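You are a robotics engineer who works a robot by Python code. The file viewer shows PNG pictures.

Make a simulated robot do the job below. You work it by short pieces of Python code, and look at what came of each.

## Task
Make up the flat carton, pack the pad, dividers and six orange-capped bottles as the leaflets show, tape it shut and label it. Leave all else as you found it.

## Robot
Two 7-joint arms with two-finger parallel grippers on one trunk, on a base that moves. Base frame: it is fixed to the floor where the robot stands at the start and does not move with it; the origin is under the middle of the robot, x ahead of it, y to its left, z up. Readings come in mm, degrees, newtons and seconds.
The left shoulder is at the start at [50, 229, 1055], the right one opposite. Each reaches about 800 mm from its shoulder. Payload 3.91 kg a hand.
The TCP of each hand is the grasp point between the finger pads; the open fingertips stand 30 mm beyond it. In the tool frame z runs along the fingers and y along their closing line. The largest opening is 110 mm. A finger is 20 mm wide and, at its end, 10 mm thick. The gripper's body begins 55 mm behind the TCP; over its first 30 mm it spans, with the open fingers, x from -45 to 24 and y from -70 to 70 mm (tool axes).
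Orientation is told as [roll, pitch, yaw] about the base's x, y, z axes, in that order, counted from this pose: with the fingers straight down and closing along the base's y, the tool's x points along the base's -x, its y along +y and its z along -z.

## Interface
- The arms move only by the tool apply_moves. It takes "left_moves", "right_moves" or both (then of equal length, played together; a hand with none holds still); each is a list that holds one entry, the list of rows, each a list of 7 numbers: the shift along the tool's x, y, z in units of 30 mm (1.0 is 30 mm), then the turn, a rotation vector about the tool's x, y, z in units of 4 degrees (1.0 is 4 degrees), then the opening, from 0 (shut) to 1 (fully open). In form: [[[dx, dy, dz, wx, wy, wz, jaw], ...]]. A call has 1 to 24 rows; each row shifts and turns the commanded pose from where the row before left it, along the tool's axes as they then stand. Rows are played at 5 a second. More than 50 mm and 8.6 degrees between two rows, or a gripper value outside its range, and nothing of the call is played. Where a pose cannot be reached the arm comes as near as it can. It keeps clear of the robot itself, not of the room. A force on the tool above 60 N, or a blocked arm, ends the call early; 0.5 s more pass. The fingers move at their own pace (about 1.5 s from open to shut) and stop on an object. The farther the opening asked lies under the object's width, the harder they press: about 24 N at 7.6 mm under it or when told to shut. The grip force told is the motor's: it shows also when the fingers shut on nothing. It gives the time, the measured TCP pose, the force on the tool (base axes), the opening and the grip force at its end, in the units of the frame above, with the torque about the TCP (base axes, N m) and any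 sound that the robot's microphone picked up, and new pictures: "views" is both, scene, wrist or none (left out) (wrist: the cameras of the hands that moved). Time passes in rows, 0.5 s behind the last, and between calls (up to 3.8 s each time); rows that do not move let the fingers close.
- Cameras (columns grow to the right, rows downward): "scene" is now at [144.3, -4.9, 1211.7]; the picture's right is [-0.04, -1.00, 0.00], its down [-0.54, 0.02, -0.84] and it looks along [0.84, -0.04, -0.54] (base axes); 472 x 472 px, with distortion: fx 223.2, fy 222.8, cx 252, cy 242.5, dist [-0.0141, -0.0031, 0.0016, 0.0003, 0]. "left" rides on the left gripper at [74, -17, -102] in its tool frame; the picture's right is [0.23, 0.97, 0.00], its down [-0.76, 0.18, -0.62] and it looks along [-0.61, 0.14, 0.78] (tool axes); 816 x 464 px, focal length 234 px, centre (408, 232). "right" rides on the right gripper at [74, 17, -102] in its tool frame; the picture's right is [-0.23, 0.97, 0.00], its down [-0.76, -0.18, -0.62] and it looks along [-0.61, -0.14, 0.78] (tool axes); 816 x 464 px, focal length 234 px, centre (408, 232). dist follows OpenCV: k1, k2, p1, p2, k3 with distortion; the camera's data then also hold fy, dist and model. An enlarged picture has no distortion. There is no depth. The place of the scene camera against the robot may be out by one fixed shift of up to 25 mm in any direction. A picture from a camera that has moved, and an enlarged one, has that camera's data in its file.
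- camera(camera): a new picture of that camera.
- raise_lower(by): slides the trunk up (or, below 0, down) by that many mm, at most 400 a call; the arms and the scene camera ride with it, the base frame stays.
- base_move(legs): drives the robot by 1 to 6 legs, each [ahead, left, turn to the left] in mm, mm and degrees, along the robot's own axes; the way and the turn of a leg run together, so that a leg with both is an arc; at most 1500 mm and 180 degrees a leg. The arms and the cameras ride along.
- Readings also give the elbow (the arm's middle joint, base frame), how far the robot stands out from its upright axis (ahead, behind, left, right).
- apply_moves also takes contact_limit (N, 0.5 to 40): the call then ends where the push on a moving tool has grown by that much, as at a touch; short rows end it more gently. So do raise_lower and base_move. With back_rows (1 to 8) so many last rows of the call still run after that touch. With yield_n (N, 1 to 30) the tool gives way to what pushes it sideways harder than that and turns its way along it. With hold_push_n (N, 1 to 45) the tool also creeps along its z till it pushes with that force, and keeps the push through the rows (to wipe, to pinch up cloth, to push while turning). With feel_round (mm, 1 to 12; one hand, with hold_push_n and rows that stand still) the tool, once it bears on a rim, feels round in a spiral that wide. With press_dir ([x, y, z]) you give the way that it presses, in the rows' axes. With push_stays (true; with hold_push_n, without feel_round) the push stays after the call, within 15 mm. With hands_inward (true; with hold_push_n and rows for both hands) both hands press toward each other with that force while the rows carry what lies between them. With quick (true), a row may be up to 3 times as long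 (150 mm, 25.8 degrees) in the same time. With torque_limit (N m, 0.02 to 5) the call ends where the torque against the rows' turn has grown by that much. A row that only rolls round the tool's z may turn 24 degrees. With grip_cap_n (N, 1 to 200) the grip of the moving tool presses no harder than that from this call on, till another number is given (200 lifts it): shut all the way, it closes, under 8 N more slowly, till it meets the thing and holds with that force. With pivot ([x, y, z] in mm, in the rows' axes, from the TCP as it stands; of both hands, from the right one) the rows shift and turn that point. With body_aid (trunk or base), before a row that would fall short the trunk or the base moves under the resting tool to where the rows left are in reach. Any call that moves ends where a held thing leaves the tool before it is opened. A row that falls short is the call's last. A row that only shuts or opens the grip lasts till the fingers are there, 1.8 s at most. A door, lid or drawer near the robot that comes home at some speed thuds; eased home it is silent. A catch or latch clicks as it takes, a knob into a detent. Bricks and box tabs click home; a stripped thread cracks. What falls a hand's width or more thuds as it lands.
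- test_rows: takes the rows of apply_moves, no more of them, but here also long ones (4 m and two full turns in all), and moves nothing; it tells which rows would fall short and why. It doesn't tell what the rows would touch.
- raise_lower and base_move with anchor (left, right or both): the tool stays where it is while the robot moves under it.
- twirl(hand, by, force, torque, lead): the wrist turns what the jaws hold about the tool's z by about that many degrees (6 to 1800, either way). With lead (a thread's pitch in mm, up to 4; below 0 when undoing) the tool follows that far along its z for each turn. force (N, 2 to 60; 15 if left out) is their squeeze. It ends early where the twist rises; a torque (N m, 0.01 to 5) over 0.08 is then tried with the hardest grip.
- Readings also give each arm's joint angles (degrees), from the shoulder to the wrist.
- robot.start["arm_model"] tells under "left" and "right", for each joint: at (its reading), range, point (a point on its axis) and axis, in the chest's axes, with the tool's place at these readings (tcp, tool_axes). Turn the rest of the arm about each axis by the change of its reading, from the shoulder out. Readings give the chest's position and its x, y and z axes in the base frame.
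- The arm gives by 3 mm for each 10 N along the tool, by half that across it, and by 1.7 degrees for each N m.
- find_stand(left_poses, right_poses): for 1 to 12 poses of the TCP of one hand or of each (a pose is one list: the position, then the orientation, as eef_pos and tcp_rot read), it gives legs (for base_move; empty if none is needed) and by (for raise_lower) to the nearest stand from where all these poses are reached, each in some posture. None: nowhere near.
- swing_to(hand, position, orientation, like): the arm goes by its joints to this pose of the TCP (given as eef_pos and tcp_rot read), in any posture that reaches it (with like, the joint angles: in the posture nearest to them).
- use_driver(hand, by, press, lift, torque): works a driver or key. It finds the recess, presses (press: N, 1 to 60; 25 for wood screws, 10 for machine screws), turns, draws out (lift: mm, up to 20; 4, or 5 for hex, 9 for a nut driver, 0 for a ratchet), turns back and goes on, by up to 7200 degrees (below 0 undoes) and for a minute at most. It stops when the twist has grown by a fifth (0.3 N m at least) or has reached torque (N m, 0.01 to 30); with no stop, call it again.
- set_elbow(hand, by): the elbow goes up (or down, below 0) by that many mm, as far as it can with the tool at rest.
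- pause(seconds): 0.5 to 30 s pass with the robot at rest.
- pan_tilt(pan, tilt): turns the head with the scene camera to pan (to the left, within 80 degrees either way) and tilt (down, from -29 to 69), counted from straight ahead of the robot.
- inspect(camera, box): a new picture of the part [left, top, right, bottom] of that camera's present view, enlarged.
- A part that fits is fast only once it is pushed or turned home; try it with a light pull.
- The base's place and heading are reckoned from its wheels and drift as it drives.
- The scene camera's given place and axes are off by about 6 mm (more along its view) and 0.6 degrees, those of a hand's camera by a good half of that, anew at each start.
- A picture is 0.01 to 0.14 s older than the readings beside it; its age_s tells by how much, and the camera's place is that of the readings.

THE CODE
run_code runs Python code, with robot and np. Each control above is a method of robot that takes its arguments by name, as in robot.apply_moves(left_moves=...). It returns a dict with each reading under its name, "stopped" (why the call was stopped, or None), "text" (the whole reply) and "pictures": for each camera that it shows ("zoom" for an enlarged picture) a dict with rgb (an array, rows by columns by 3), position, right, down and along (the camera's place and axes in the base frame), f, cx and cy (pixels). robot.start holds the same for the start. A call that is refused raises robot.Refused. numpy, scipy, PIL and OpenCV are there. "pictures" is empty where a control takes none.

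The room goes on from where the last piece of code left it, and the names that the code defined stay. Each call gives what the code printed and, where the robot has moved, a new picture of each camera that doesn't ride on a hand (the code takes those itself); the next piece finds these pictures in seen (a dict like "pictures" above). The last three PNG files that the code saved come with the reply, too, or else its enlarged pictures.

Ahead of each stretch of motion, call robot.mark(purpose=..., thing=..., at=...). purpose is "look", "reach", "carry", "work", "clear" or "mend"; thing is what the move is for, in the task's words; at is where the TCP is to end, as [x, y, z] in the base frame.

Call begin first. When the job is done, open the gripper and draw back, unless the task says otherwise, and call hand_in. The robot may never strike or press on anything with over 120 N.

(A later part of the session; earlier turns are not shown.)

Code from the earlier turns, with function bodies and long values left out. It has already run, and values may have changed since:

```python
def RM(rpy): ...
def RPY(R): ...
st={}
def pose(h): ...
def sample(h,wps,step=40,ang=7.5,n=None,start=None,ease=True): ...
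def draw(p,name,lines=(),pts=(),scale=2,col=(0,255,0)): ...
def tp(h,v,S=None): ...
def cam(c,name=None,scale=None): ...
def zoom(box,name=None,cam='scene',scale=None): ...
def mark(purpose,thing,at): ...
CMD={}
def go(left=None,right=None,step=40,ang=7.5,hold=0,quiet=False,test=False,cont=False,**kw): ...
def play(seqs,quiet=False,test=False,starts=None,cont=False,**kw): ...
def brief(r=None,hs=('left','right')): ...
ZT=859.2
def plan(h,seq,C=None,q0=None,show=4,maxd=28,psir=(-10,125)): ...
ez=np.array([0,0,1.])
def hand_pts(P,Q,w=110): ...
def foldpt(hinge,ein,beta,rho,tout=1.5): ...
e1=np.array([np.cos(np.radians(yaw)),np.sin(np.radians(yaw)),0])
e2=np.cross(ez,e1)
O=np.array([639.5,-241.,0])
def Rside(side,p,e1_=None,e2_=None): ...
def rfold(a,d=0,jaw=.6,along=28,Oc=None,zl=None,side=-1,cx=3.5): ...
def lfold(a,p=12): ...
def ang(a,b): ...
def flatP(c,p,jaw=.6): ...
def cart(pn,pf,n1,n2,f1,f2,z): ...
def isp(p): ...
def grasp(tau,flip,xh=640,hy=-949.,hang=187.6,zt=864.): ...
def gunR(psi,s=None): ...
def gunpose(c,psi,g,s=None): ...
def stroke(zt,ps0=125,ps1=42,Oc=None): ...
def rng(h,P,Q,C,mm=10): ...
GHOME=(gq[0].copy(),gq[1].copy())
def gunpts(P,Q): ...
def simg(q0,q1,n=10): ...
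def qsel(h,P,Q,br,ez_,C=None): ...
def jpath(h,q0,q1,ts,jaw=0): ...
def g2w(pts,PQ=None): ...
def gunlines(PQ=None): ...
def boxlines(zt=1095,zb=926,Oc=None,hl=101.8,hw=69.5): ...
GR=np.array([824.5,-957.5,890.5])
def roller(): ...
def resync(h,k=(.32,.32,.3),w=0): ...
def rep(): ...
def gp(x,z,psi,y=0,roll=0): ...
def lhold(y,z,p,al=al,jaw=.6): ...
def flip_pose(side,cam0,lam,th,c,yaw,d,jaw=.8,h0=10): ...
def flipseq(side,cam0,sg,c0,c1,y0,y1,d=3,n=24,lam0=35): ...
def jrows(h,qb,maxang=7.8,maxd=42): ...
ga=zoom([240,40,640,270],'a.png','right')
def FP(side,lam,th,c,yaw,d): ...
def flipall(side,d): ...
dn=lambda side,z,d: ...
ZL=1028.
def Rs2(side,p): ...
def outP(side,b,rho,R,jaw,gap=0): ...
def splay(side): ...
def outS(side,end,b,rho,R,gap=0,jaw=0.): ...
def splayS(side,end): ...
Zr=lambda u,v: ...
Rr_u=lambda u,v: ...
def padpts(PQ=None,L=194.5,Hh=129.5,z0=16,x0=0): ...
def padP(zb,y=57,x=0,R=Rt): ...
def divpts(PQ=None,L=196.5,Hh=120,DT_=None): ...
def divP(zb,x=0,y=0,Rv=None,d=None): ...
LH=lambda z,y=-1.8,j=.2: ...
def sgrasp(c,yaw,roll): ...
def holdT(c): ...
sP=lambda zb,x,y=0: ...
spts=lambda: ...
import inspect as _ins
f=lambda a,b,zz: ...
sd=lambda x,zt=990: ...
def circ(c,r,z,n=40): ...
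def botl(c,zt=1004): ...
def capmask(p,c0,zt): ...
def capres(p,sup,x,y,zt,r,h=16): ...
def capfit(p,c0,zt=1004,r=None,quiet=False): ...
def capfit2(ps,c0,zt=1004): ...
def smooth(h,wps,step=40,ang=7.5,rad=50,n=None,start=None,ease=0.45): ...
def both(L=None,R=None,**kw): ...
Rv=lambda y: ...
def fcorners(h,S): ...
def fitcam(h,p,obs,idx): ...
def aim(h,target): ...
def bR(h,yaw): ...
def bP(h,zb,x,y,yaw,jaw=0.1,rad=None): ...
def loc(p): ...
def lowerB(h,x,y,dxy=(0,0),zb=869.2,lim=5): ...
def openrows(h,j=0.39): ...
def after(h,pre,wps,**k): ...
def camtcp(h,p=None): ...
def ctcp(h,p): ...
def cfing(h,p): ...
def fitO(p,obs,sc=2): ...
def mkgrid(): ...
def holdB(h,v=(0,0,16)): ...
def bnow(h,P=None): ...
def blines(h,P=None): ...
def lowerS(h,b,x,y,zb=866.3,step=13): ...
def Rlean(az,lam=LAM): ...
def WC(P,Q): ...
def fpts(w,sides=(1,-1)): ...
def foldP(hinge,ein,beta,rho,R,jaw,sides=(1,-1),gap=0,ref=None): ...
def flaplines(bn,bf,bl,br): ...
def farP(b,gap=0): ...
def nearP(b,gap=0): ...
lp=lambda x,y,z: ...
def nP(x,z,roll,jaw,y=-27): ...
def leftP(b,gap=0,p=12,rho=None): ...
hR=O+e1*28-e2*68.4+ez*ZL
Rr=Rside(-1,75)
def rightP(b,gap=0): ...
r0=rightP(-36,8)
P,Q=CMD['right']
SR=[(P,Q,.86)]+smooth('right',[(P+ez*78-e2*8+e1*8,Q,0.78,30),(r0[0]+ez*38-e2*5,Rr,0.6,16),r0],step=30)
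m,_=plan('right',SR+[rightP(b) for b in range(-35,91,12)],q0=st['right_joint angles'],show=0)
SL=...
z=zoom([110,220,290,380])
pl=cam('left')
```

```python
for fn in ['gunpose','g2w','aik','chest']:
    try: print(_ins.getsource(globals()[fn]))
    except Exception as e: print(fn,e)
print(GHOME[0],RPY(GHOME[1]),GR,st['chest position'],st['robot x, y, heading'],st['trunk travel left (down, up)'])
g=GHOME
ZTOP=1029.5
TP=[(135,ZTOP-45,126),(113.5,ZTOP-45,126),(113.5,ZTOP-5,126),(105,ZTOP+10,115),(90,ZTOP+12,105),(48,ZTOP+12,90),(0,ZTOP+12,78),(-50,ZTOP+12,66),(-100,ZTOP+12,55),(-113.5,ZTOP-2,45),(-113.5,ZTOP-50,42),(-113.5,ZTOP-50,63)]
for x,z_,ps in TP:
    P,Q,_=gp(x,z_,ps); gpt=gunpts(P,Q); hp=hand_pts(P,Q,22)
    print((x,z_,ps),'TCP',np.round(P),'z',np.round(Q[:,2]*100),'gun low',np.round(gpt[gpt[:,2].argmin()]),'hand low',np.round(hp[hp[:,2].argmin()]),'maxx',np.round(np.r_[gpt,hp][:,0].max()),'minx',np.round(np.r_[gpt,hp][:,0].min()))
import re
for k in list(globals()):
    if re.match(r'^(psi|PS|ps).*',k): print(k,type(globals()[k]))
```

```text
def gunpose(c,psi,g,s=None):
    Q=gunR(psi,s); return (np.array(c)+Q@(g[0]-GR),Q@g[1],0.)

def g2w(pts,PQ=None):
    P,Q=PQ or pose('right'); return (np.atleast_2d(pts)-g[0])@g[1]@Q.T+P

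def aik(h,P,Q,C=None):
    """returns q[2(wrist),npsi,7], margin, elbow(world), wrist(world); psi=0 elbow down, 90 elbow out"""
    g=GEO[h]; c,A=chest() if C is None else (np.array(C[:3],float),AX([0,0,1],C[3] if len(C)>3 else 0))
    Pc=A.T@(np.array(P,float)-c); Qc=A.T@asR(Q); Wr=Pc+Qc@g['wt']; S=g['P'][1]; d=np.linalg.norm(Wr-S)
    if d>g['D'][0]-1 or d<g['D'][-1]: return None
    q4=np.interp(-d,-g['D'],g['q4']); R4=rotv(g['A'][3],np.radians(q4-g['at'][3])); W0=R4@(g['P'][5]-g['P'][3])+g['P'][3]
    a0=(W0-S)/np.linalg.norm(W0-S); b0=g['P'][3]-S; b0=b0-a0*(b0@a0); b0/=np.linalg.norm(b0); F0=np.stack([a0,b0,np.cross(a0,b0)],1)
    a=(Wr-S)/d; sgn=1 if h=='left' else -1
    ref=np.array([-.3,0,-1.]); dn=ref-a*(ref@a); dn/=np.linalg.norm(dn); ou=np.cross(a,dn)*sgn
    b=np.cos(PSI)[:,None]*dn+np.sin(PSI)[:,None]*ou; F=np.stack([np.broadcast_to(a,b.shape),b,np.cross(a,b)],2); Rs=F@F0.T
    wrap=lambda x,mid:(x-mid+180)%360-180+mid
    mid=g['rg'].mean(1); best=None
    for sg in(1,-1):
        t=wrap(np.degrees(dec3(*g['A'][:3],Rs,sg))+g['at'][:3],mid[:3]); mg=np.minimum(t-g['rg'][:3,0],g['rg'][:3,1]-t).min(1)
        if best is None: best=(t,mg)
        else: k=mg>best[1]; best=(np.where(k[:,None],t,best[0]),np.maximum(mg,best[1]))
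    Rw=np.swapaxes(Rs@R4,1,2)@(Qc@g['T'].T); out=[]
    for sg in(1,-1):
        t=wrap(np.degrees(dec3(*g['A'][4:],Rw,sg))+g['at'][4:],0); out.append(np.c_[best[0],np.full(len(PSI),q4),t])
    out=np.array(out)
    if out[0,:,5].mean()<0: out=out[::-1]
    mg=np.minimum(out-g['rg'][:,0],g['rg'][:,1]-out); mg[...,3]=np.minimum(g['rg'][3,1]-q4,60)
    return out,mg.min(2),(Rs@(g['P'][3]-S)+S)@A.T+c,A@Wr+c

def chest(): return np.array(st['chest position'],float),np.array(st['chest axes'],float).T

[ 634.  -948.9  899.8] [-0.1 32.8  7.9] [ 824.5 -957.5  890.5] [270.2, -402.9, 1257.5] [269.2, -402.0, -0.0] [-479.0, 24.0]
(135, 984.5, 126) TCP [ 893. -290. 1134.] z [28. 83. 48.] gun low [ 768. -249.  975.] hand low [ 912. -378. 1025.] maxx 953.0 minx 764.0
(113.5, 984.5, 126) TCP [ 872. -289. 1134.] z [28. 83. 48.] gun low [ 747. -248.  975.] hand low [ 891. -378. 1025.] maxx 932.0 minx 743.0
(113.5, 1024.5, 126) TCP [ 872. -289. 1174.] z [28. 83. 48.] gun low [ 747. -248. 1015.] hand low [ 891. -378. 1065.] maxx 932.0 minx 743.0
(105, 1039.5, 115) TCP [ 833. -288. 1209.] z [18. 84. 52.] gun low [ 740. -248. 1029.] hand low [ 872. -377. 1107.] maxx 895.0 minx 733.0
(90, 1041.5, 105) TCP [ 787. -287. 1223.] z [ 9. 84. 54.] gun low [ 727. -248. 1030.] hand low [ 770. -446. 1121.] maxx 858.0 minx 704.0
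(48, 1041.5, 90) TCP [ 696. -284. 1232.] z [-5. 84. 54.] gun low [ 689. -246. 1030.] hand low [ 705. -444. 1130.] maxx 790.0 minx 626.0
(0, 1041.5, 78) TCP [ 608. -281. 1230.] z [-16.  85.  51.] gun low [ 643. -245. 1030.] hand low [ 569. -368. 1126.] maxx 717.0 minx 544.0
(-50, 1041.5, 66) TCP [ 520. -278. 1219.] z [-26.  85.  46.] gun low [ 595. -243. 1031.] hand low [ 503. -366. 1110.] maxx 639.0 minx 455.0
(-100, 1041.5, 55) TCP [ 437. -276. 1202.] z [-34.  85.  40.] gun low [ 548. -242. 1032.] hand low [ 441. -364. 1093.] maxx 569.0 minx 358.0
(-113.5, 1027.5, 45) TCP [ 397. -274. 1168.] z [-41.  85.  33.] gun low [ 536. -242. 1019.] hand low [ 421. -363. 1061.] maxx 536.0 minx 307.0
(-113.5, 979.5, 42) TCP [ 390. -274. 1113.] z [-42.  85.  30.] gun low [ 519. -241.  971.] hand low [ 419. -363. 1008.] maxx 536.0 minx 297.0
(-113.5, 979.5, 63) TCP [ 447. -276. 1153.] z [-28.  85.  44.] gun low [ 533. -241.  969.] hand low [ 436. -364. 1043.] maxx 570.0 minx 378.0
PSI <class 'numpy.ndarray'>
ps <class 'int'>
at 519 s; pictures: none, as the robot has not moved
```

```python
import linecache
names=[k for k in linecache.cache if str(k).startswith('code')]
names.sort(key=lambda s:int(re.sub(r'\D','',s) or 0))
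hits=[k for k in names if re.search(r'\bgp\(|GHOME|jrows\(',''.join(linecache.getlines(k)))]
print(hits)
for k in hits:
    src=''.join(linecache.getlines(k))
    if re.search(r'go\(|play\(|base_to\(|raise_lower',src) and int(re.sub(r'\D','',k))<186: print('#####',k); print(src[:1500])
```

```text
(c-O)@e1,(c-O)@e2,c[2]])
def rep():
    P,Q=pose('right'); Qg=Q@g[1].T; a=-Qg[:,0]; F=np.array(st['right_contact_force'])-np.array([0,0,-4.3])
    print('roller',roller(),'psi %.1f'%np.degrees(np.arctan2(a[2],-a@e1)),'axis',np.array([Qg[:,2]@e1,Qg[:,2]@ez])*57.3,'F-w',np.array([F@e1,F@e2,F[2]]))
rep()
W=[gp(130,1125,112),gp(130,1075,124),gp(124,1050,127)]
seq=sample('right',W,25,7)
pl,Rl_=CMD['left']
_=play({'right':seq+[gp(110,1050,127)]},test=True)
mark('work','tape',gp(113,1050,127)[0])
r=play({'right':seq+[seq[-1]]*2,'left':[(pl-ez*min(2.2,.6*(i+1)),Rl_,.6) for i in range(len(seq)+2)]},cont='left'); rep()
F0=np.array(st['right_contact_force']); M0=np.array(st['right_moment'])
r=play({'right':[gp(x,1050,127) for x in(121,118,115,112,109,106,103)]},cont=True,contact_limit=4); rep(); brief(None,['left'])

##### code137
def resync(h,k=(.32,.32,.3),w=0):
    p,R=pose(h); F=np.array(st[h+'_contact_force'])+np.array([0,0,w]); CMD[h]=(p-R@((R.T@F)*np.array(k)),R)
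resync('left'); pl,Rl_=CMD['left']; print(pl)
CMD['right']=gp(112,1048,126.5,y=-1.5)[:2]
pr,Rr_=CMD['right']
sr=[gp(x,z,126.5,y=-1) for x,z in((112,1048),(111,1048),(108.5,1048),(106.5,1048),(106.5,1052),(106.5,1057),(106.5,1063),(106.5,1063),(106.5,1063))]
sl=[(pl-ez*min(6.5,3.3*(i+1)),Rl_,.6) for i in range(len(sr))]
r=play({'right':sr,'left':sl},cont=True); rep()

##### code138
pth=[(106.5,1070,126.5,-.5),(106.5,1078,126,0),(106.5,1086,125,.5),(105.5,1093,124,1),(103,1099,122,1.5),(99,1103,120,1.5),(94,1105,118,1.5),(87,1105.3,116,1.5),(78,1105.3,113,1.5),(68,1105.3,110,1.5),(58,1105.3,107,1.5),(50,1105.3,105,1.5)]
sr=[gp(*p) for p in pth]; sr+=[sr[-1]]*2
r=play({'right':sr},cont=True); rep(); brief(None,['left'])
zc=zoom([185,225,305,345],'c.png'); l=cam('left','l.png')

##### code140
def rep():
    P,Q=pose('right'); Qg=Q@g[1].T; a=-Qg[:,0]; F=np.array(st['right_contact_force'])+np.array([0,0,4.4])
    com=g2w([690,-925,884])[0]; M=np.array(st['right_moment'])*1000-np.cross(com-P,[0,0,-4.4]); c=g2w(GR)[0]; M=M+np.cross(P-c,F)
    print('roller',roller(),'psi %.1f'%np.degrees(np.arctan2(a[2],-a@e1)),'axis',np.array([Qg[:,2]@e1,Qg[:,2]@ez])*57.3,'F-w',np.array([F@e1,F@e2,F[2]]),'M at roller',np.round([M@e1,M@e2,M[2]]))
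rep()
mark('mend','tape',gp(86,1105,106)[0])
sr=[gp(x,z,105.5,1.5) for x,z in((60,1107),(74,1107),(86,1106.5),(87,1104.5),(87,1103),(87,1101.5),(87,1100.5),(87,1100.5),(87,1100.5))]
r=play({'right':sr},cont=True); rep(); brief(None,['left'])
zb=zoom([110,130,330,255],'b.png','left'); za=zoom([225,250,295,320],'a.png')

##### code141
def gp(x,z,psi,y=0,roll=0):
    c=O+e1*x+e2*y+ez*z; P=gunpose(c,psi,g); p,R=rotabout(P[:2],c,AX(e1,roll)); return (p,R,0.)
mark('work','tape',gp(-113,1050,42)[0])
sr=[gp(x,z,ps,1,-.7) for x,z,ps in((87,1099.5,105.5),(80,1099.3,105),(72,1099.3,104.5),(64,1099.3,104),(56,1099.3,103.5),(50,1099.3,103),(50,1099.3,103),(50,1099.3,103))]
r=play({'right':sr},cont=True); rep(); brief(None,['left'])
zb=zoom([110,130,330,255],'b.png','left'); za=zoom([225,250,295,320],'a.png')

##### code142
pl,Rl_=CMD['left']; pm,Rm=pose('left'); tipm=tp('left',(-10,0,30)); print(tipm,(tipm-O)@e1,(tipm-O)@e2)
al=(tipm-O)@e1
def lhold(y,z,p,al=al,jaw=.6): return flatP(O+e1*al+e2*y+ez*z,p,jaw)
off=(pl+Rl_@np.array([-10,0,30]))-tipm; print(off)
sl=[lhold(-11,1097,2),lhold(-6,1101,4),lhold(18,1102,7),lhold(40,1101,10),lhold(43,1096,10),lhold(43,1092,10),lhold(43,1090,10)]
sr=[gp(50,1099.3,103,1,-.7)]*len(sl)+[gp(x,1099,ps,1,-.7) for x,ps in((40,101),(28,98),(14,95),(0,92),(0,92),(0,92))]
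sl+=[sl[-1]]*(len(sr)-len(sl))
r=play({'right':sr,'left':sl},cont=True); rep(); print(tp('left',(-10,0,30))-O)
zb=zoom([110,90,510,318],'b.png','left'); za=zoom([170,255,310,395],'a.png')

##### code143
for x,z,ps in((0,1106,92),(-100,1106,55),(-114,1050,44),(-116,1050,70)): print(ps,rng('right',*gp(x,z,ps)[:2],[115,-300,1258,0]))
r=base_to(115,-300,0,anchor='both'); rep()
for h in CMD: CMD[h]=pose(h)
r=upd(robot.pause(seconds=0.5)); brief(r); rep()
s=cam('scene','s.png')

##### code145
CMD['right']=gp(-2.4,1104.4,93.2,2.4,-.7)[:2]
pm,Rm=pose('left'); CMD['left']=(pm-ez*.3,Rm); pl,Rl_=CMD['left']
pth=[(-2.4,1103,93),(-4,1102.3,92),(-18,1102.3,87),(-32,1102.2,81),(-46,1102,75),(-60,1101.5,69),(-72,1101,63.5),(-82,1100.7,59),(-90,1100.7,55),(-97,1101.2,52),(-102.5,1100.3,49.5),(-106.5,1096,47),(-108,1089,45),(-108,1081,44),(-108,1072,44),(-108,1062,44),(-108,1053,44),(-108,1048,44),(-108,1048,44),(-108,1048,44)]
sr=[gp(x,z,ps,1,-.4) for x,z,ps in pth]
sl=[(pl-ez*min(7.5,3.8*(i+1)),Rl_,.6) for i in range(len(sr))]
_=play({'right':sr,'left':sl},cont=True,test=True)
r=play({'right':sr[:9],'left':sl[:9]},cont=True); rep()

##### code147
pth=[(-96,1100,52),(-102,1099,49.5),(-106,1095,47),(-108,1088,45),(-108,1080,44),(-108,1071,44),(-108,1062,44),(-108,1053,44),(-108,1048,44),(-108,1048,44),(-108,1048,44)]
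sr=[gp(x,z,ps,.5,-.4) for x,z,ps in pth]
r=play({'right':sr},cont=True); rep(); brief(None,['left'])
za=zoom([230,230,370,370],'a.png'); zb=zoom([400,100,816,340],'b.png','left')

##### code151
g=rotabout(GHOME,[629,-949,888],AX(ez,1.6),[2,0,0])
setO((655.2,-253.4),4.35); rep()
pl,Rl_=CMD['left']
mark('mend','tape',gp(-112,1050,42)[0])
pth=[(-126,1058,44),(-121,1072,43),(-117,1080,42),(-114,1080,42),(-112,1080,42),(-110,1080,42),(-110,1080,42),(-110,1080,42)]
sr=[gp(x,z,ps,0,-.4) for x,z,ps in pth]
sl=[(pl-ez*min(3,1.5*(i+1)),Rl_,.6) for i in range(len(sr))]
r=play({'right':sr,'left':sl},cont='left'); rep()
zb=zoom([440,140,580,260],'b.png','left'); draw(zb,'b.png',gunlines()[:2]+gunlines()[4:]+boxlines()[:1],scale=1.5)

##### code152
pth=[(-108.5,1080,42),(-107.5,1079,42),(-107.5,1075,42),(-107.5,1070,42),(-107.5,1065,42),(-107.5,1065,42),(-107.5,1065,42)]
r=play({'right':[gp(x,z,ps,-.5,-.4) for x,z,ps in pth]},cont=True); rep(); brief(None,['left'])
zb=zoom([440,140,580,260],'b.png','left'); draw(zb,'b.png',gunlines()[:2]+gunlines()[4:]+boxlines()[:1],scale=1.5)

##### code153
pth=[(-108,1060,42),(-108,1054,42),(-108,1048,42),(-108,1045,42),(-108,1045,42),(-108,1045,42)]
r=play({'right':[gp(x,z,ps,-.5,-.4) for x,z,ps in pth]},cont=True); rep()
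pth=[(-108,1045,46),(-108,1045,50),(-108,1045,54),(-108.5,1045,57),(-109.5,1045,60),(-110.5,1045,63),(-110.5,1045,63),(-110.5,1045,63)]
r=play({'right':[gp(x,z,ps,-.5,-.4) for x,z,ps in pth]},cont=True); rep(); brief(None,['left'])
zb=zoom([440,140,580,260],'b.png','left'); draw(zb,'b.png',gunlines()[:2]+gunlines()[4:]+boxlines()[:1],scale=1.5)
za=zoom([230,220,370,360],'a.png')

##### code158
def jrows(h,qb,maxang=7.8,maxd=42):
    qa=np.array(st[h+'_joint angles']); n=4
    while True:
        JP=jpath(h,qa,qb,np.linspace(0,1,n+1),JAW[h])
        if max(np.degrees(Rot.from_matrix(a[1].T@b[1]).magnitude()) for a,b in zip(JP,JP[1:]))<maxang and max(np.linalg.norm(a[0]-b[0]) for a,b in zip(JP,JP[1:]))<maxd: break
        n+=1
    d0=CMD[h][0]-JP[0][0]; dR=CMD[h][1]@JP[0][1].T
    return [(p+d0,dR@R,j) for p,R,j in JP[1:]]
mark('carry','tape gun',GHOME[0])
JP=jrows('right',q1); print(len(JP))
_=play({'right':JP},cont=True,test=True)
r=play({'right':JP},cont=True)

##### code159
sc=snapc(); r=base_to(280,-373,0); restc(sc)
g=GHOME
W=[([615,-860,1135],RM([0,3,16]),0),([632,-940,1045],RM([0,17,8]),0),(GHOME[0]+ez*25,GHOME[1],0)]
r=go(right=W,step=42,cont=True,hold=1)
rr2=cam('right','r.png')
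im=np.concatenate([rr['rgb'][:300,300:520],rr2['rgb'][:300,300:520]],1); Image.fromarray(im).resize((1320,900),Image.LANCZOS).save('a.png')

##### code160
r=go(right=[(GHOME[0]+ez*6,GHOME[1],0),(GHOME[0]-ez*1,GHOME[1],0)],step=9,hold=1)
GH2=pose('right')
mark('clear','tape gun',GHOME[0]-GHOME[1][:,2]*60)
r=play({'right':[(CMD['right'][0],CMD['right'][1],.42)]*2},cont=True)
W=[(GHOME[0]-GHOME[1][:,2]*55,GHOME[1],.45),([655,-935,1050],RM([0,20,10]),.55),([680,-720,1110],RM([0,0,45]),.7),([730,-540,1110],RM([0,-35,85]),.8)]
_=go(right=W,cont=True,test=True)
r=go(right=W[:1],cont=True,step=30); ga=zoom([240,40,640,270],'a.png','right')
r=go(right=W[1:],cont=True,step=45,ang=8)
at 519 s; pictures: none, as the robot has not moved
```

```python
g=GHOME; P,Q=CMD['right']
Pa=GHOME[0]-GHOME[1][:,2]*62
SR=smooth('right',[(P-Q[:,2]*45,Q,0.6,30),([680,-640,1110],RM([0,0,48]),.55),([660,-925,1040],RM([0,22,10]),.48),(Pa,GHOME[1],.45)],step=44,ang=8)
m,path=plan('right',SR+sample('right',[(GHOME[0],GHOME[1],.45),([632,-940,1045],RM([0,17,8]),0),([615,-860,1135],RM([0,3,16]),0),([610,-700,1162],RM([0,-7,30]),0)],start=SR[-1][:2]),q0=st['right_joint angles'],show=4)
qA=path[-1][0]
def tape_far(): return [gp(130,ZTOP+45,105),gp(130,ZTOP+30,112),gp(130,ZTOP-20,124),gp(124,ZTOP-45,126),gp(110,ZTOP-45,126),gp(110,ZTOP-5,125),gp(99,ZTOP+10,120),gp(78,ZTOP+12,113),gp(50,ZTOP+12,103),gp(25,ZTOP+12,97),gp(0,ZTOP+12,92)]
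def tape_near(): return [gp(x,ZTOP+dz,ps) for x,dz,ps in((0,12,92),(-32,12,81),(-60,12,69),(-90,12,55),(-106,5,47),(-112,-20,43),(-112,-50,42),(-112,-50,52),(-112,-50,63),(-130,-30,63),(-130,40,63))]
for cz in(1257,1195):
    print('far',cz); plan('right',tape_far(),C=[270,-403,cz,0],show=2)
    print('near',cz); plan('right',tape_near(),C=[115,-320,cz,0],show=2)
    print('left',rng('left',*flatP(lp(-24,43,1029),10)[:2],[115,-320,cz,0]))
```

```text
0 [ 667. -301. 1078.] q [ 101    6 -101   94  101  -64   -2] m 28 elb [ 625. -643. 1315.] wr [ 665. -350. 1262.]
4 [ 672. -451. 1106.] q [ 111   28 -107  110  106  -69    7] m 33 elb [ 585. -762. 1354.] wr [ 667. -479. 1294.]
8 [ 679. -621. 1108.] q [ 115   53 -112  115  103  -81    8] m 28 elb [ 507. -867. 1336.] wr [ 678. -624. 1298.]
12 [ 670. -786. 1074.] q [ 116   68 -121  103  100  -92    3] m 23 elb [ 443. -913. 1306.] wr [ 705. -774. 1260.]
16 [ 663. -932. 1004.] q [ 102   65 -126   71  100  -95   -7] m 19 elb [ 464. -906. 1278.] wr [ 746. -918. 1175.]
20 [ 634. -949.  900.] q [  81   60 -120   59  100  -88  -11] m 26 elb [ 486. -892. 1221.] wr [ 736. -934. 1059.]
24 [ 632. -940. 1045.] q [ 107   80 -116   85   93  -98   -4] m 16 elb [ 390. -934. 1270.] wr [ 687. -932. 1227.]
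28 [ 615. -860. 1135.] q [ 103   89  -90  109   95 -105    5] m 10 elb [ 343. -942. 1263.] wr [ 625. -857. 1325.]
32 [ 611. -732. 1157.] q [  81   81  -61  127   99 -102   19] m 13 elb [ 386. -935. 1256.] wr [ 597. -740. 1346.]
33 [ 610. -700. 1162.] q [  80   77  -59  129  100 -102   23] m 13 elb [ 408. -930. 1253.] wr [ 590. -712. 1351.]
min margin 10 
far 1257
0 [ 827. -288. 1256.] q [  72   12  -79   66   32   44 -124] m 34 elb [ 613. -675. 1164.] wr [ 810. -447. 1154.]
2 [ 883. -290. 1163.] q [  67    4  -82   47   34   49 -110] m 27 elb [ 606. -634. 1136.] wr [ 833. -448. 1070.]
4 [ 868. -289. 1134.] q [  62    5  -79   50   31   48 -111] m 28 elb [ 595. -640. 1113.] wr [ 815. -447. 1043.]
6 [ 841. -288. 1200.] q [  63   11  -73   66   28   39 -115] m 33 elb [ 597. -670. 1121.] wr [ 798. -447. 1105.]
8 [ 741. -285. 1225.] q [  54   16  -66   88   15   32 -126] m 38 elb [ 570. -699. 1085.] wr [ 727. -445. 1123.]
10 [ 655. -283. 1232.] q [  47   18  -64  103    4   26 -131] m 40 elb [ 545. -711. 1058.] wr [ 661. -443. 1129.]
min margin 26 
near 1257
0 [ 655. -283. 1232.] q [  51   12  -43   70  -19   55 -103] m 35 elb [ 411. -601. 1075.] wr [ 661. -443. 1129.]
2 [ 519. -278. 1222.] q [  38   19  -43   98  -29   53 -116] m 42 elb [ 361. -638. 1033.] wr [ 564. -440. 1132.]
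4 [ 410. -275. 1180.] q [  28   23  -44  114  -43   56 -130] m 30 elb [ 313. -658. 1007.] wr [ 485. -437. 1115.]
6 [ 392. -274. 1113.] q [  19   22  -43  110  -48   64 -140] m 32 elb [ 274. -651.  985.] wr [ 472. -437. 1056.]
8 [ 449. -276. 1153.] q [  24   20  -42  105  -38   57 -125] m 38 elb [ 297. -643.  992.] wr [ 503. -438. 1069.]
10 [ 431. -276. 1243.] q [  32   22  -43  117  -38   44 -112] m 26 elb [ 333. -655. 1018.] wr [ 485. -437. 1159.]
min margin 27 
left wr [ 624.  -14. 1077.] | br0 z1000..1263 q5 -97..26 q6 104..60 q7 -73..-129 | br1 z1000..1132 q5 82..151 q6 -104..-60 q7 106..84 | br1 z1263..1263 q5 -153..-153 q6 -60..-60 q7 50..50
far 1195
0 [ 827. -288. 1256.] q [  77   12  -76   69   33   38 -120] m 35 elb [ 620. -680. 1131.] wr [ 810. -447. 1154.]
2 [ 883. -290. 1163.] q [  71    7  -80   55   35   42 -109] m 30 elb [ 615. -653. 1099.] wr [ 833. -448. 1070.]
4 [ 868. -289. 1134.] q [  66    9  -77   59   33   40 -111] m 31 elb [ 605. -660. 1074.] wr [ 815. -447. 1043.]
6 [ 841. -288. 1200.] q [  68   12  -71   71   29   31 -112] m 35 elb [ 607. -678. 1085.] wr [ 798. -447. 1105.]
8 [ 741. -285. 1225.] q [  59   16  -63   92   15   25 -120] m 38 elb [ 585. -699. 1048.] wr [ 727. -445. 1123.]
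10 [ 655. -283. 1232.] q [  55   18  -64  107   13   19 -131] m 37 elb [ 572. -713. 1032.] wr [ 661. -443. 1129.]
min margin 30 
near 1195
0 [ 655. -283. 1232.] q [  61   18  -53   74   -5   48 -106] m 40 elb [ 434. -627. 1060.] wr [ 661. -443. 1129.]
2 [ 519. -278. 1222.] q [  52   25  -51  101  -15   44 -119] m 42 elb [ 398. -666. 1026.] wr [ 564. -440. 1132.]
4 [ 410. -275. 1180.] q [  42   29  -52  118  -31   44 -130] m 25 elb [ 362. -685.  998.] wr [ 485. -437. 1115.]
6 [ 392. -274. 1113.] q [  35   30  -55  116  -34   49 -141] m 27 elb [ 333. -691.  976.] wr [ 472. -437. 1056.]
8 [ 449. -276. 1153.] q [  39   29  -54  111  -21   44 -130] m 32 elb [ 351. -684.  986.] wr [ 503. -438. 1069.]
10 [ 431. -276. 1243.] q [  51   30  -53  120  -18   32 -120] m 24 elb [ 387. -690. 1029.] wr [ 485. -437. 1159.]
min margin 24 
left wr [ 624.  -14. 1077.] | br0 z951..1233 q5 -91..23 q6 102..58 q7 -62..-122 | br1 z951..1098 q5 88..152 q6 -102..-59 q7 117..92
at 519 s; pictures: none, as the robot has not moved
```

```python
pl_,Rl_=CMD['left']
SL=[(pl_-ez*1,Rl_,.6),(pl_-ez*2,Rl_,.6)]
SR=[(P,Q,.6)]+SR
mark('reach','tape gun',GHOME[0])
r=both(SL,SR)
za=zoom([240,40,640,270],cam='right')
hl=[[ [656,-945.3,904],[530,-962.4,904]]]
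draw(za,'a.png',hl+gunlines(GHOME)+[[GHOME[0]+GHOME[1]@np.array(v) for v in [(10,s*25,-30),(10,s*25,30),(-10,s*25,30),(-10,s*25,-30)]] for s in(1,-1)],scale=1.5)
draw(ga,'b.png',hl+gunlines(GHOME),scale=1.5)
z=zoom([110,220,290,380]); draw(z,'c.png',flaplines(90,90,90,90)[2:],[],scale=2)
print(ctcp('right',za),CMD['right'][0],ctcp('right',ga),ga['S']['robot x, y, heading'])
```

```text
left p [616.2, -252.4, 1037.7] rot [-7.6, 88.9, 79.9] F [-0.6, 2.2, 12.3] M [-0.09, 0.18, 0.05] w 66.5 g 0.1 elb [430, 109, 1190] q [58, 69, -94, 108, -1, 53, -126]
right p [660.8, -943.9, 950.0] rot [0.3, 32.9, 7.8] F [-0.1, -0.7, -0.2] M [0.0, -0.02, 0.04] w 49.8 g 0.0 elb [503, -883, 1246] q [90, 57, -126, 57, 104, -93, -12]
[ 659.99 -943.95  949.15] [ 667.25 -944.18  951.92] [ 662.91 -943.92  945.51] [283.9, -373.5, 0.1]
at 523 s; pictures: scene, a.png, b.png, c.png
```

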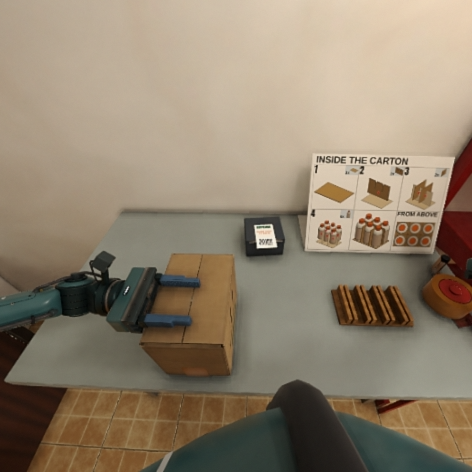

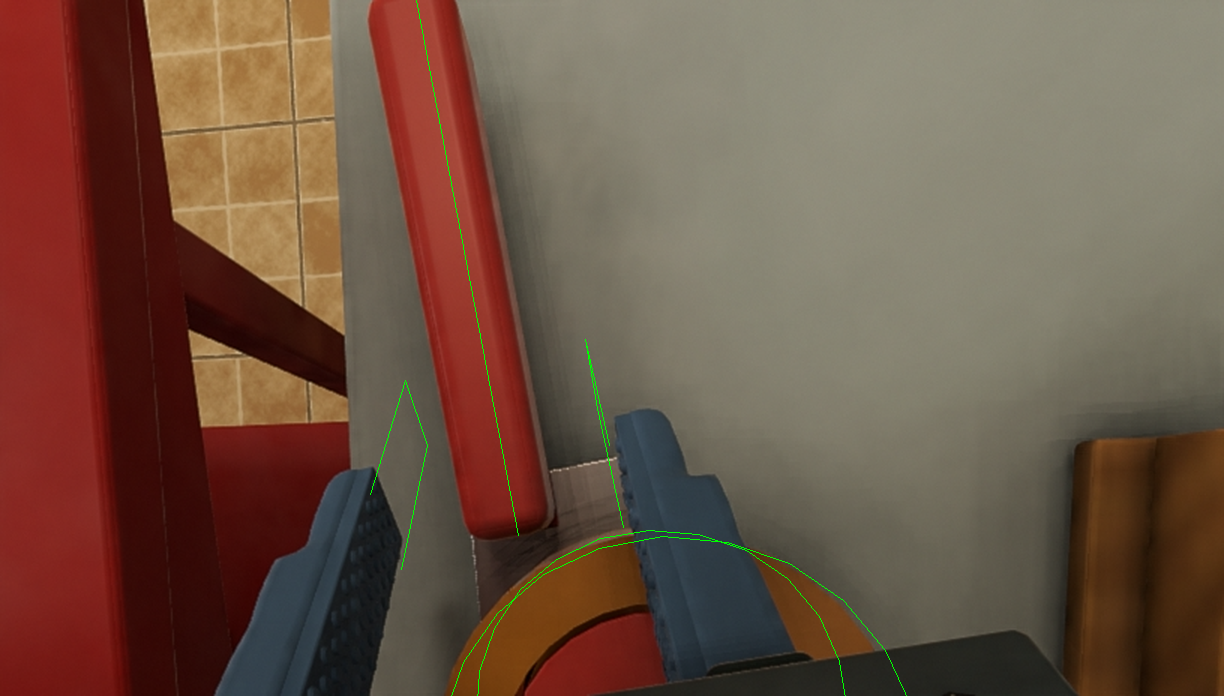

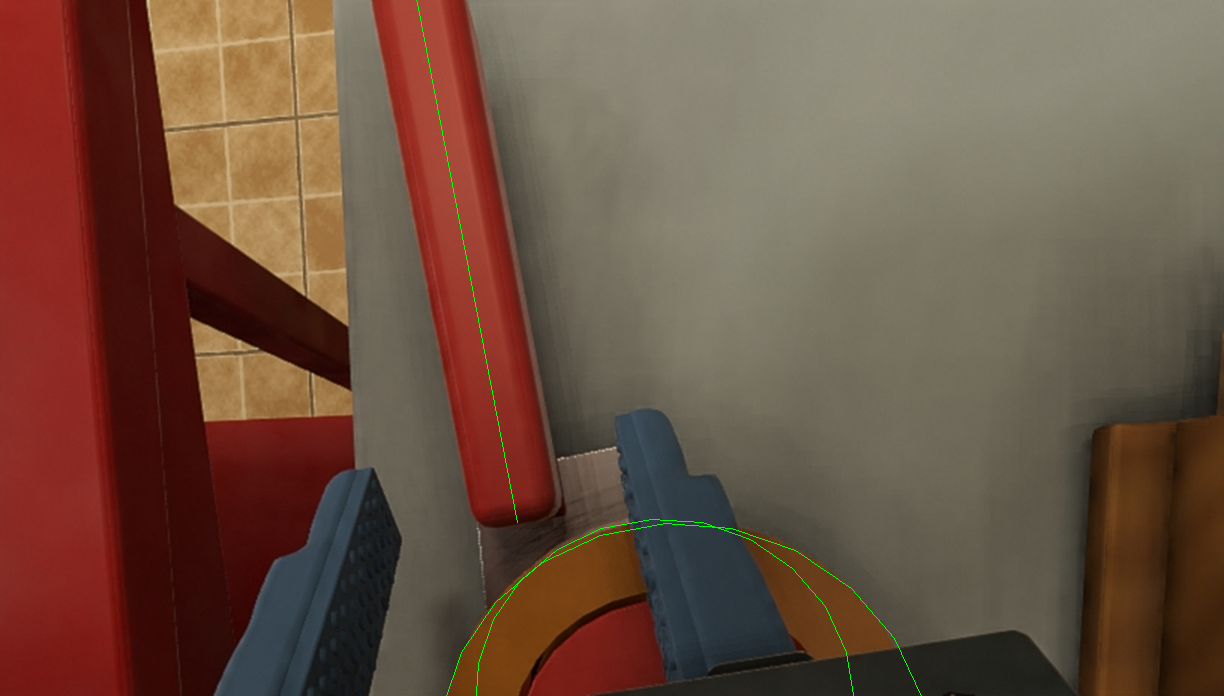

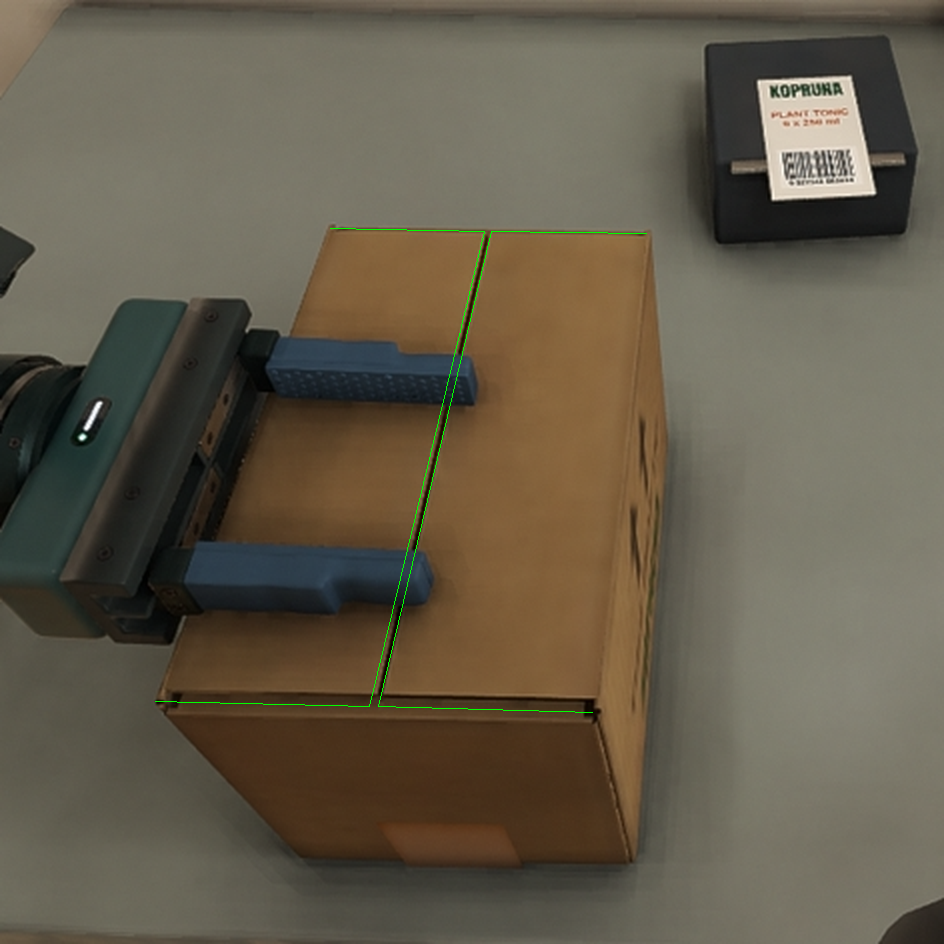

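```python
CMD['right']=(np.array([660.4,-943.95,949.6]),pose('right')[1])
Gp=GHOME[0]+[0,-1.5,0]
r=go(right=[(Gp-GHOME[1][:,2]*30,GHOME[1],.43),(Gp,GHOME[1],.4)],step=16,cont=True,contact_limit=10)
if not r['stopped']:
    r=go(right=[(None,None,0)],hold=1,cont=True)
zb=zoom([240,40,640,270],cam='right'); Pc=ctcp('right',zb); print(Pc)
draw(zb,'a.png',hl+gunlines(GHOME),scale=1.5)
zc=zoom([400,240,472,330]); draw(zc,'b.png',gunlines(GHOME),scale=2)
```

```text
right p [634.4, -949.9, 898.1] rot [-0.3, 32.7, 7.7] F [0.8, 0.9, 0.3] M [0.02, -0.01, 0.01] w 44.4 g 0.1 elb [490, -888, 1228] q [84, 59, -124, 58, 103, -87, -11]
right p [634.7, -950.0, 898.5] rot [-0.1, 32.6, 7.7] F [1.4, -0.1, -0.8] M [0.08, -0.01, -0.04] w 21.7 g 23.4 elb [490, -888, 1228] q [84, 59, -124, 58, 103, -87, -11]
[ 633.88 -950.47  898.39]
at 527 s; pictures: scene, a.png, b.png
```

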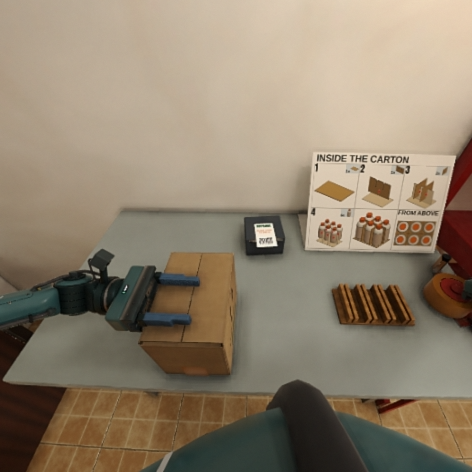

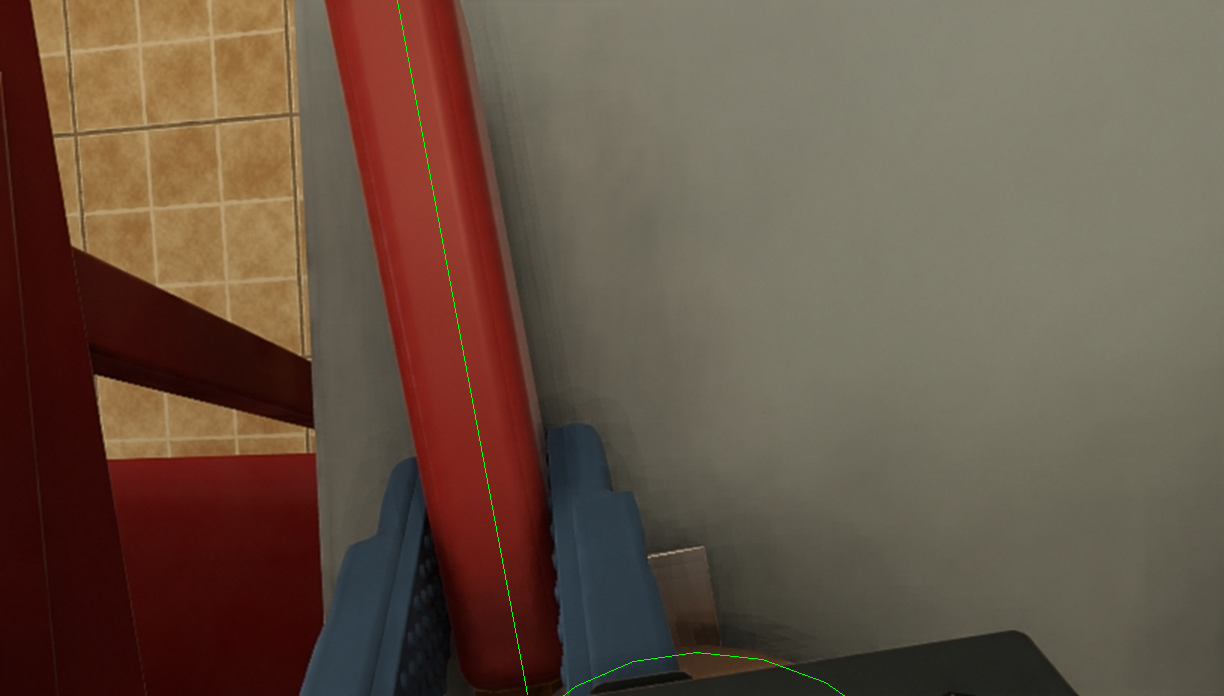

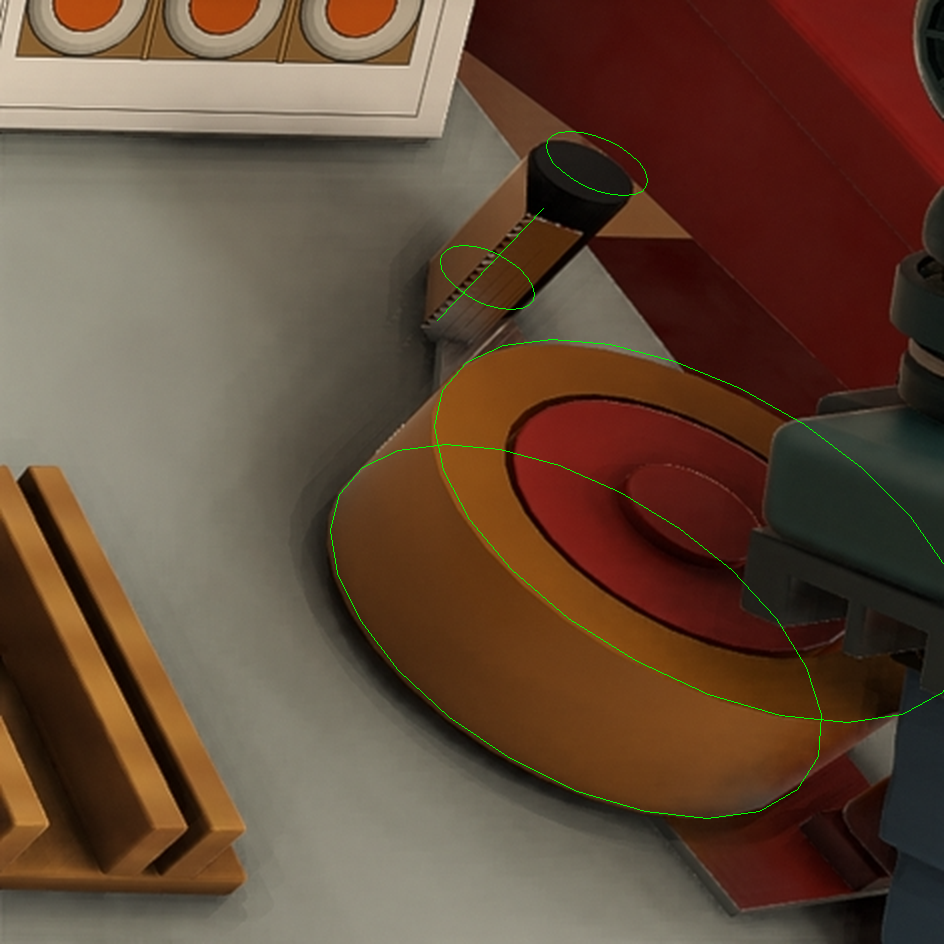

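```python
GH3=(np.array([634.2,-950.3,898.5]),pose('right')[1]); CMD['right']=GH3
g=(np.array([634.2,-948.8,899.0]),GHOME[1])
mark('carry','tape gun',gp(113.5,ZTOP-45,126)[0])
SR=smooth('right',[(GH3[0]+ez*45,GH3[1],0,30),([632,-940,1045],RM([0,17,8]),0),([615,-860,1135],RM([0,3,16]),0),([610,-700,1162],RM([0,-7,30]),0)],step=34,ease=.35)
r=both(None,SR); brief(None,['left'])
P2=gp(105,1105,100,y=-40); q2,m2=qsel('right',*P2[:2],0,1175); print(q2,m2,P2[0])
simg(st['right_joint angles'],q2,12)
```

```text
right p [610.7, -698.4, 1161.3] rot [-0.3, -6.2, 30.4] F [0.3, -0.4, -3.9] M [-0.21, 0.17, 0.02] w 21.7 g 24.2 elb [397, -931, 1300] q [122, 77, -105, 129, 103, -93, 22]
left p [616.2, -252.5, 1037.7] rot [-7.0, 88.9, 80.7] F [-0.4, 2.6, 12.4] M [-0.05, 0.17, 0.01] w 66.5 g 0.1 elb [430, 109, 1192] q [58, 69, -94, 108, -1, 53, -125]
[  72.56   21.74  -77.25   82.49   33.82   39.5  -128.76] 43.24284252071581 [ 784.72 -325.88 1290.9 ]
0.0 [ 611. -700. 1161.] z [ 10.   5. -99.] low [ 559. -741. 1073.] maxx [ 782. -641. 1258.] miny [ 614. -778. 1278.] maxy [ 651. -582. 1187.] elb [ 396. -931. 1300.]
0.1 [ 664. -674. 1166.] z [ 26.  13. -96.] low [ 640. -721. 1069.] maxx [ 799. -599. 1285.] miny [ 664. -757. 1280.] maxy [ 702. -549. 1230.] elb [ 420. -923. 1306.]
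0.2 [ 715. -644. 1175.] z [ 41.  22. -89.] low [ 705. -679. 1073.] maxx [ 801. -544. 1318.] miny [ 631. -745. 1224.] maxy [ 709. -517. 1244.] elb [ 444. -913. 1309.]
0.2 [ 760. -611. 1187.] z [ 53.  32. -79.] low [ 781. -645. 1087.] maxx [ 800. -654. 1094.] miny [ 693. -729. 1221.] maxy [ 776. -484. 1348.] elb [ 468. -902. 1308.]
0.3 [ 797. -574. 1203.] z [ 62.  43. -66.] low [ 849. -603. 1113.] maxx [ 867. -607. 1124.] miny [ 752. -704. 1227.] maxy [ 746. -445. 1355.] elb [ 491. -888. 1304.]
0.4 [ 826. -534. 1220.] z [ 67.  54. -51.] low [ 903. -553. 1147.] maxx [ 919. -554. 1163.] miny [ 803. -671. 1241.] maxy [ 713. -418. 1346.] elb [ 514. -873. 1296.]
0.5 [ 845. -494. 1237.] z [ 68.  65. -35.] low [ 784. -454. 1177.] maxx [ 951. -497. 1209.] miny [ 841. -632. 1260.] maxy [ 682. -399. 1320.] elb [ 534. -856. 1285.]
0.6 [ 854. -456. 1254.] z [ 64.  75. -18.] low [ 767. -424. 1166.] maxx [ 963. -441. 1257.] miny [ 732. -597. 1288.] maxy [ 676. -387. 1292.] elb [ 553. -838. 1271.]
0.7 [ 854. -420. 1269.] z [57. 82. -1.] low [ 794. -400. 1158.] maxx [ 958. -396. 1282.] miny [ 746. -576. 1271.] maxy [ 666. -374. 1249.] elb [ 569. -819. 1255.]
0.8 [ 846. -388. 1281.] z [47. 87. 15.] low [ 779. -372. 1153.] maxx [ 938. -355. 1325.] miny [ 757. -554. 1253.] maxy [ 928. -351. 1344.] elb [ 582. -798. 1237.]
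0.8 [ 830. -362. 1289.] z [34. 89. 30.] low [ 684. -345. 1146.] maxx [ 902. -324. 1360.] miny [ 766. -531. 1232.] maxy [ 886. -322. 1375.] elb [ 592. -776. 1217.]
0.9 [ 810. -341. 1292.] z [19. 88. 43.] low [ 712. -319. 1113.] maxx [ 871. -405. 1267.] miny [ 773. -509. 1211.] maxy [ 836. -305. 1393.] elb [ 599. -754. 1196.]
1.0 [ 785. -326. 1291.] z [ 4. 84. 54.] low [ 741. -340. 1093.] maxx [ 864. -289. 1198.] miny [ 776. -485. 1188.] maxy [ 756. -286. 1217.] elb [ 602. -730. 1174.]
at 531 s; pictures: scene
```

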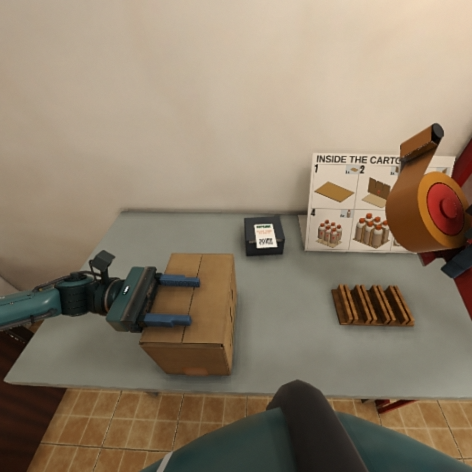

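```python
qstart=np.array(st['right_joint angles'])
JP=jrows('right',q2); print(len(JP))
_=play({'right':JP},cont=True,test=True)
k=int(len(JP)*0.45)
r=play({'right':JP[:k]},cont=True)
print('planned',np.round(qstart+(q2-qstart)*k/len(JP)))
simg(st['right_joint angles'],q2,6)
```

```text
30
every row is in reach
right p [831.1, -524.1, 1223.5] rot [-61.2, -15.7, 121.1] F [-0.2, 0.1, -3.5] M [-0.14, -0.28, 0.0] w 21.7 g 23.8 elb [516, -868, 1311] q [106, 53, -100, 109, 72, -31, -40]
planned [101.  53. -93. 109.  73. -35. -43.]
0.0 [ 831. -525. 1224.] z [ 68.  56. -46.] low [ 915. -541. 1158.] maxx [ 929. -541. 1174.] miny [ 812. -662. 1244.] maxy [ 705. -412. 1341.] elb [ 516. -868. 1312.]
0.2 [ 847. -478. 1243.] z [ 66.  69. -29.] low [ 749. -436. 1173.] maxx [ 956. -473. 1227.] miny [ 851. -615. 1269.] maxy [ 670. -393. 1307.] elb [ 540. -849. 1298.]
0.3 [ 850. -433. 1261.] z [ 59.  80. -11.] low [ 775. -411. 1161.] maxx [ 956. -408. 1280.] miny [ 738. -585. 1281.] maxy [ 663. -380. 1270.] elb [ 561. -828. 1279.]
0.5 [ 844. -394. 1276.] z [48. 87.  8.] low [ 805. -381. 1156.] maxx [ 941. -360. 1309.] miny [ 752. -560. 1262.] maxy [ 933. -356. 1329.] elb [ 578. -805. 1257.]
0.7 [ 829. -363. 1287.] z [35. 90. 25.] low [ 793. -350. 1147.] maxx [ 906. -355. 1358.] miny [ 763. -535. 1240.] maxy [ 891. -320. 1368.] elb [ 591. -781. 1232.]
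0.8 [ 809. -340. 1293.] z [20. 89. 41.] low [ 705. -323. 1116.] maxx [ 871. -403. 1267.] miny [ 772. -510. 1216.] maxy [ 838. -301. 1392.] elb [ 600. -756. 1205.]
1.0 [ 785. -325. 1293.] z [ 4. 84. 54.] low [ 743. -288. 1095.] maxx [ 864. -289. 1200.] miny [ 777. -485. 1190.] maxy [ 756. -285. 1219.] elb [ 603. -730. 1176.]
at 534 s; pictures: scene
```

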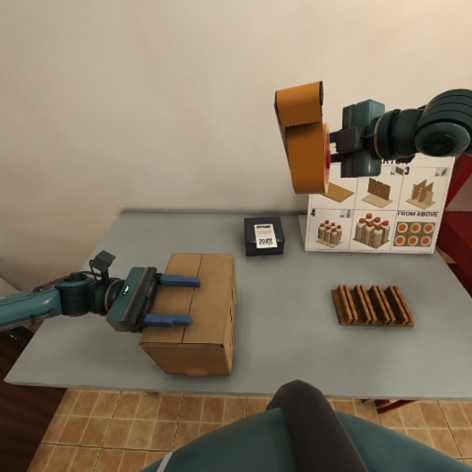

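```python
JP=jrows('right',q2)
r=play({'right':JP},cont=True)
if st['right_joint angles'][5]>10:
    CMD['right']=pose('right')
    r=both(None,smooth('right',[gp(132,ZTOP+22,115,0,-.4)],step=25))
    rep(); brief(None,['left'])
    zs=zoom([150,150,290,290]); draw(zs,'a.png',gunlines()+boxlines(ZTOP,ZT)[:1],scale=2)
    zl=zoom([130,20,430,220],cam='left'); draw(zl,'b.png',gunlines()+boxlines(ZTOP,ZT)[:1],scale=1.5)
```

```text
right p [781.9, -326.7, 1290.2] rot [-175.0, 56.9, 92.6] F [-0.2, 0.2, -4.6] M [-0.06, 0.05, -0.01] w 21.7 g 24.1 elb [591, -716, 1132] q [63, 19, -64, 83, 13, 36, -115]
right p [860.3, -286.0, 1222.1] rot [-150.6, 54.2, 112.3] F [0.7, -0.3, -5.2] M [0.0, 0.02, -0.04] w 21.7 g 24.2 elb [602, -648, 1130] q [64, 6, -67, 57, 15, 43, -108]
roller [ 133.69    0.84 1052.67] psi 114.6 axis [-0.35  0.65] F-w [ 0.71 -0.28 -0.8 ] M at roller [115. 217. -59.]
left p [616.3, -252.6, 1037.7] rot [-6.6, 88.9, 80.8] F [-1.3, 2.9, 12.4] M [-0.06, 0.18, -0.04] w 66.5 g 0.5 elb [431, 106, 1189] q [58, 69, -94, 108, -1, 52, -125]
at 540 s; pictures: scene, a.png, b.png
```

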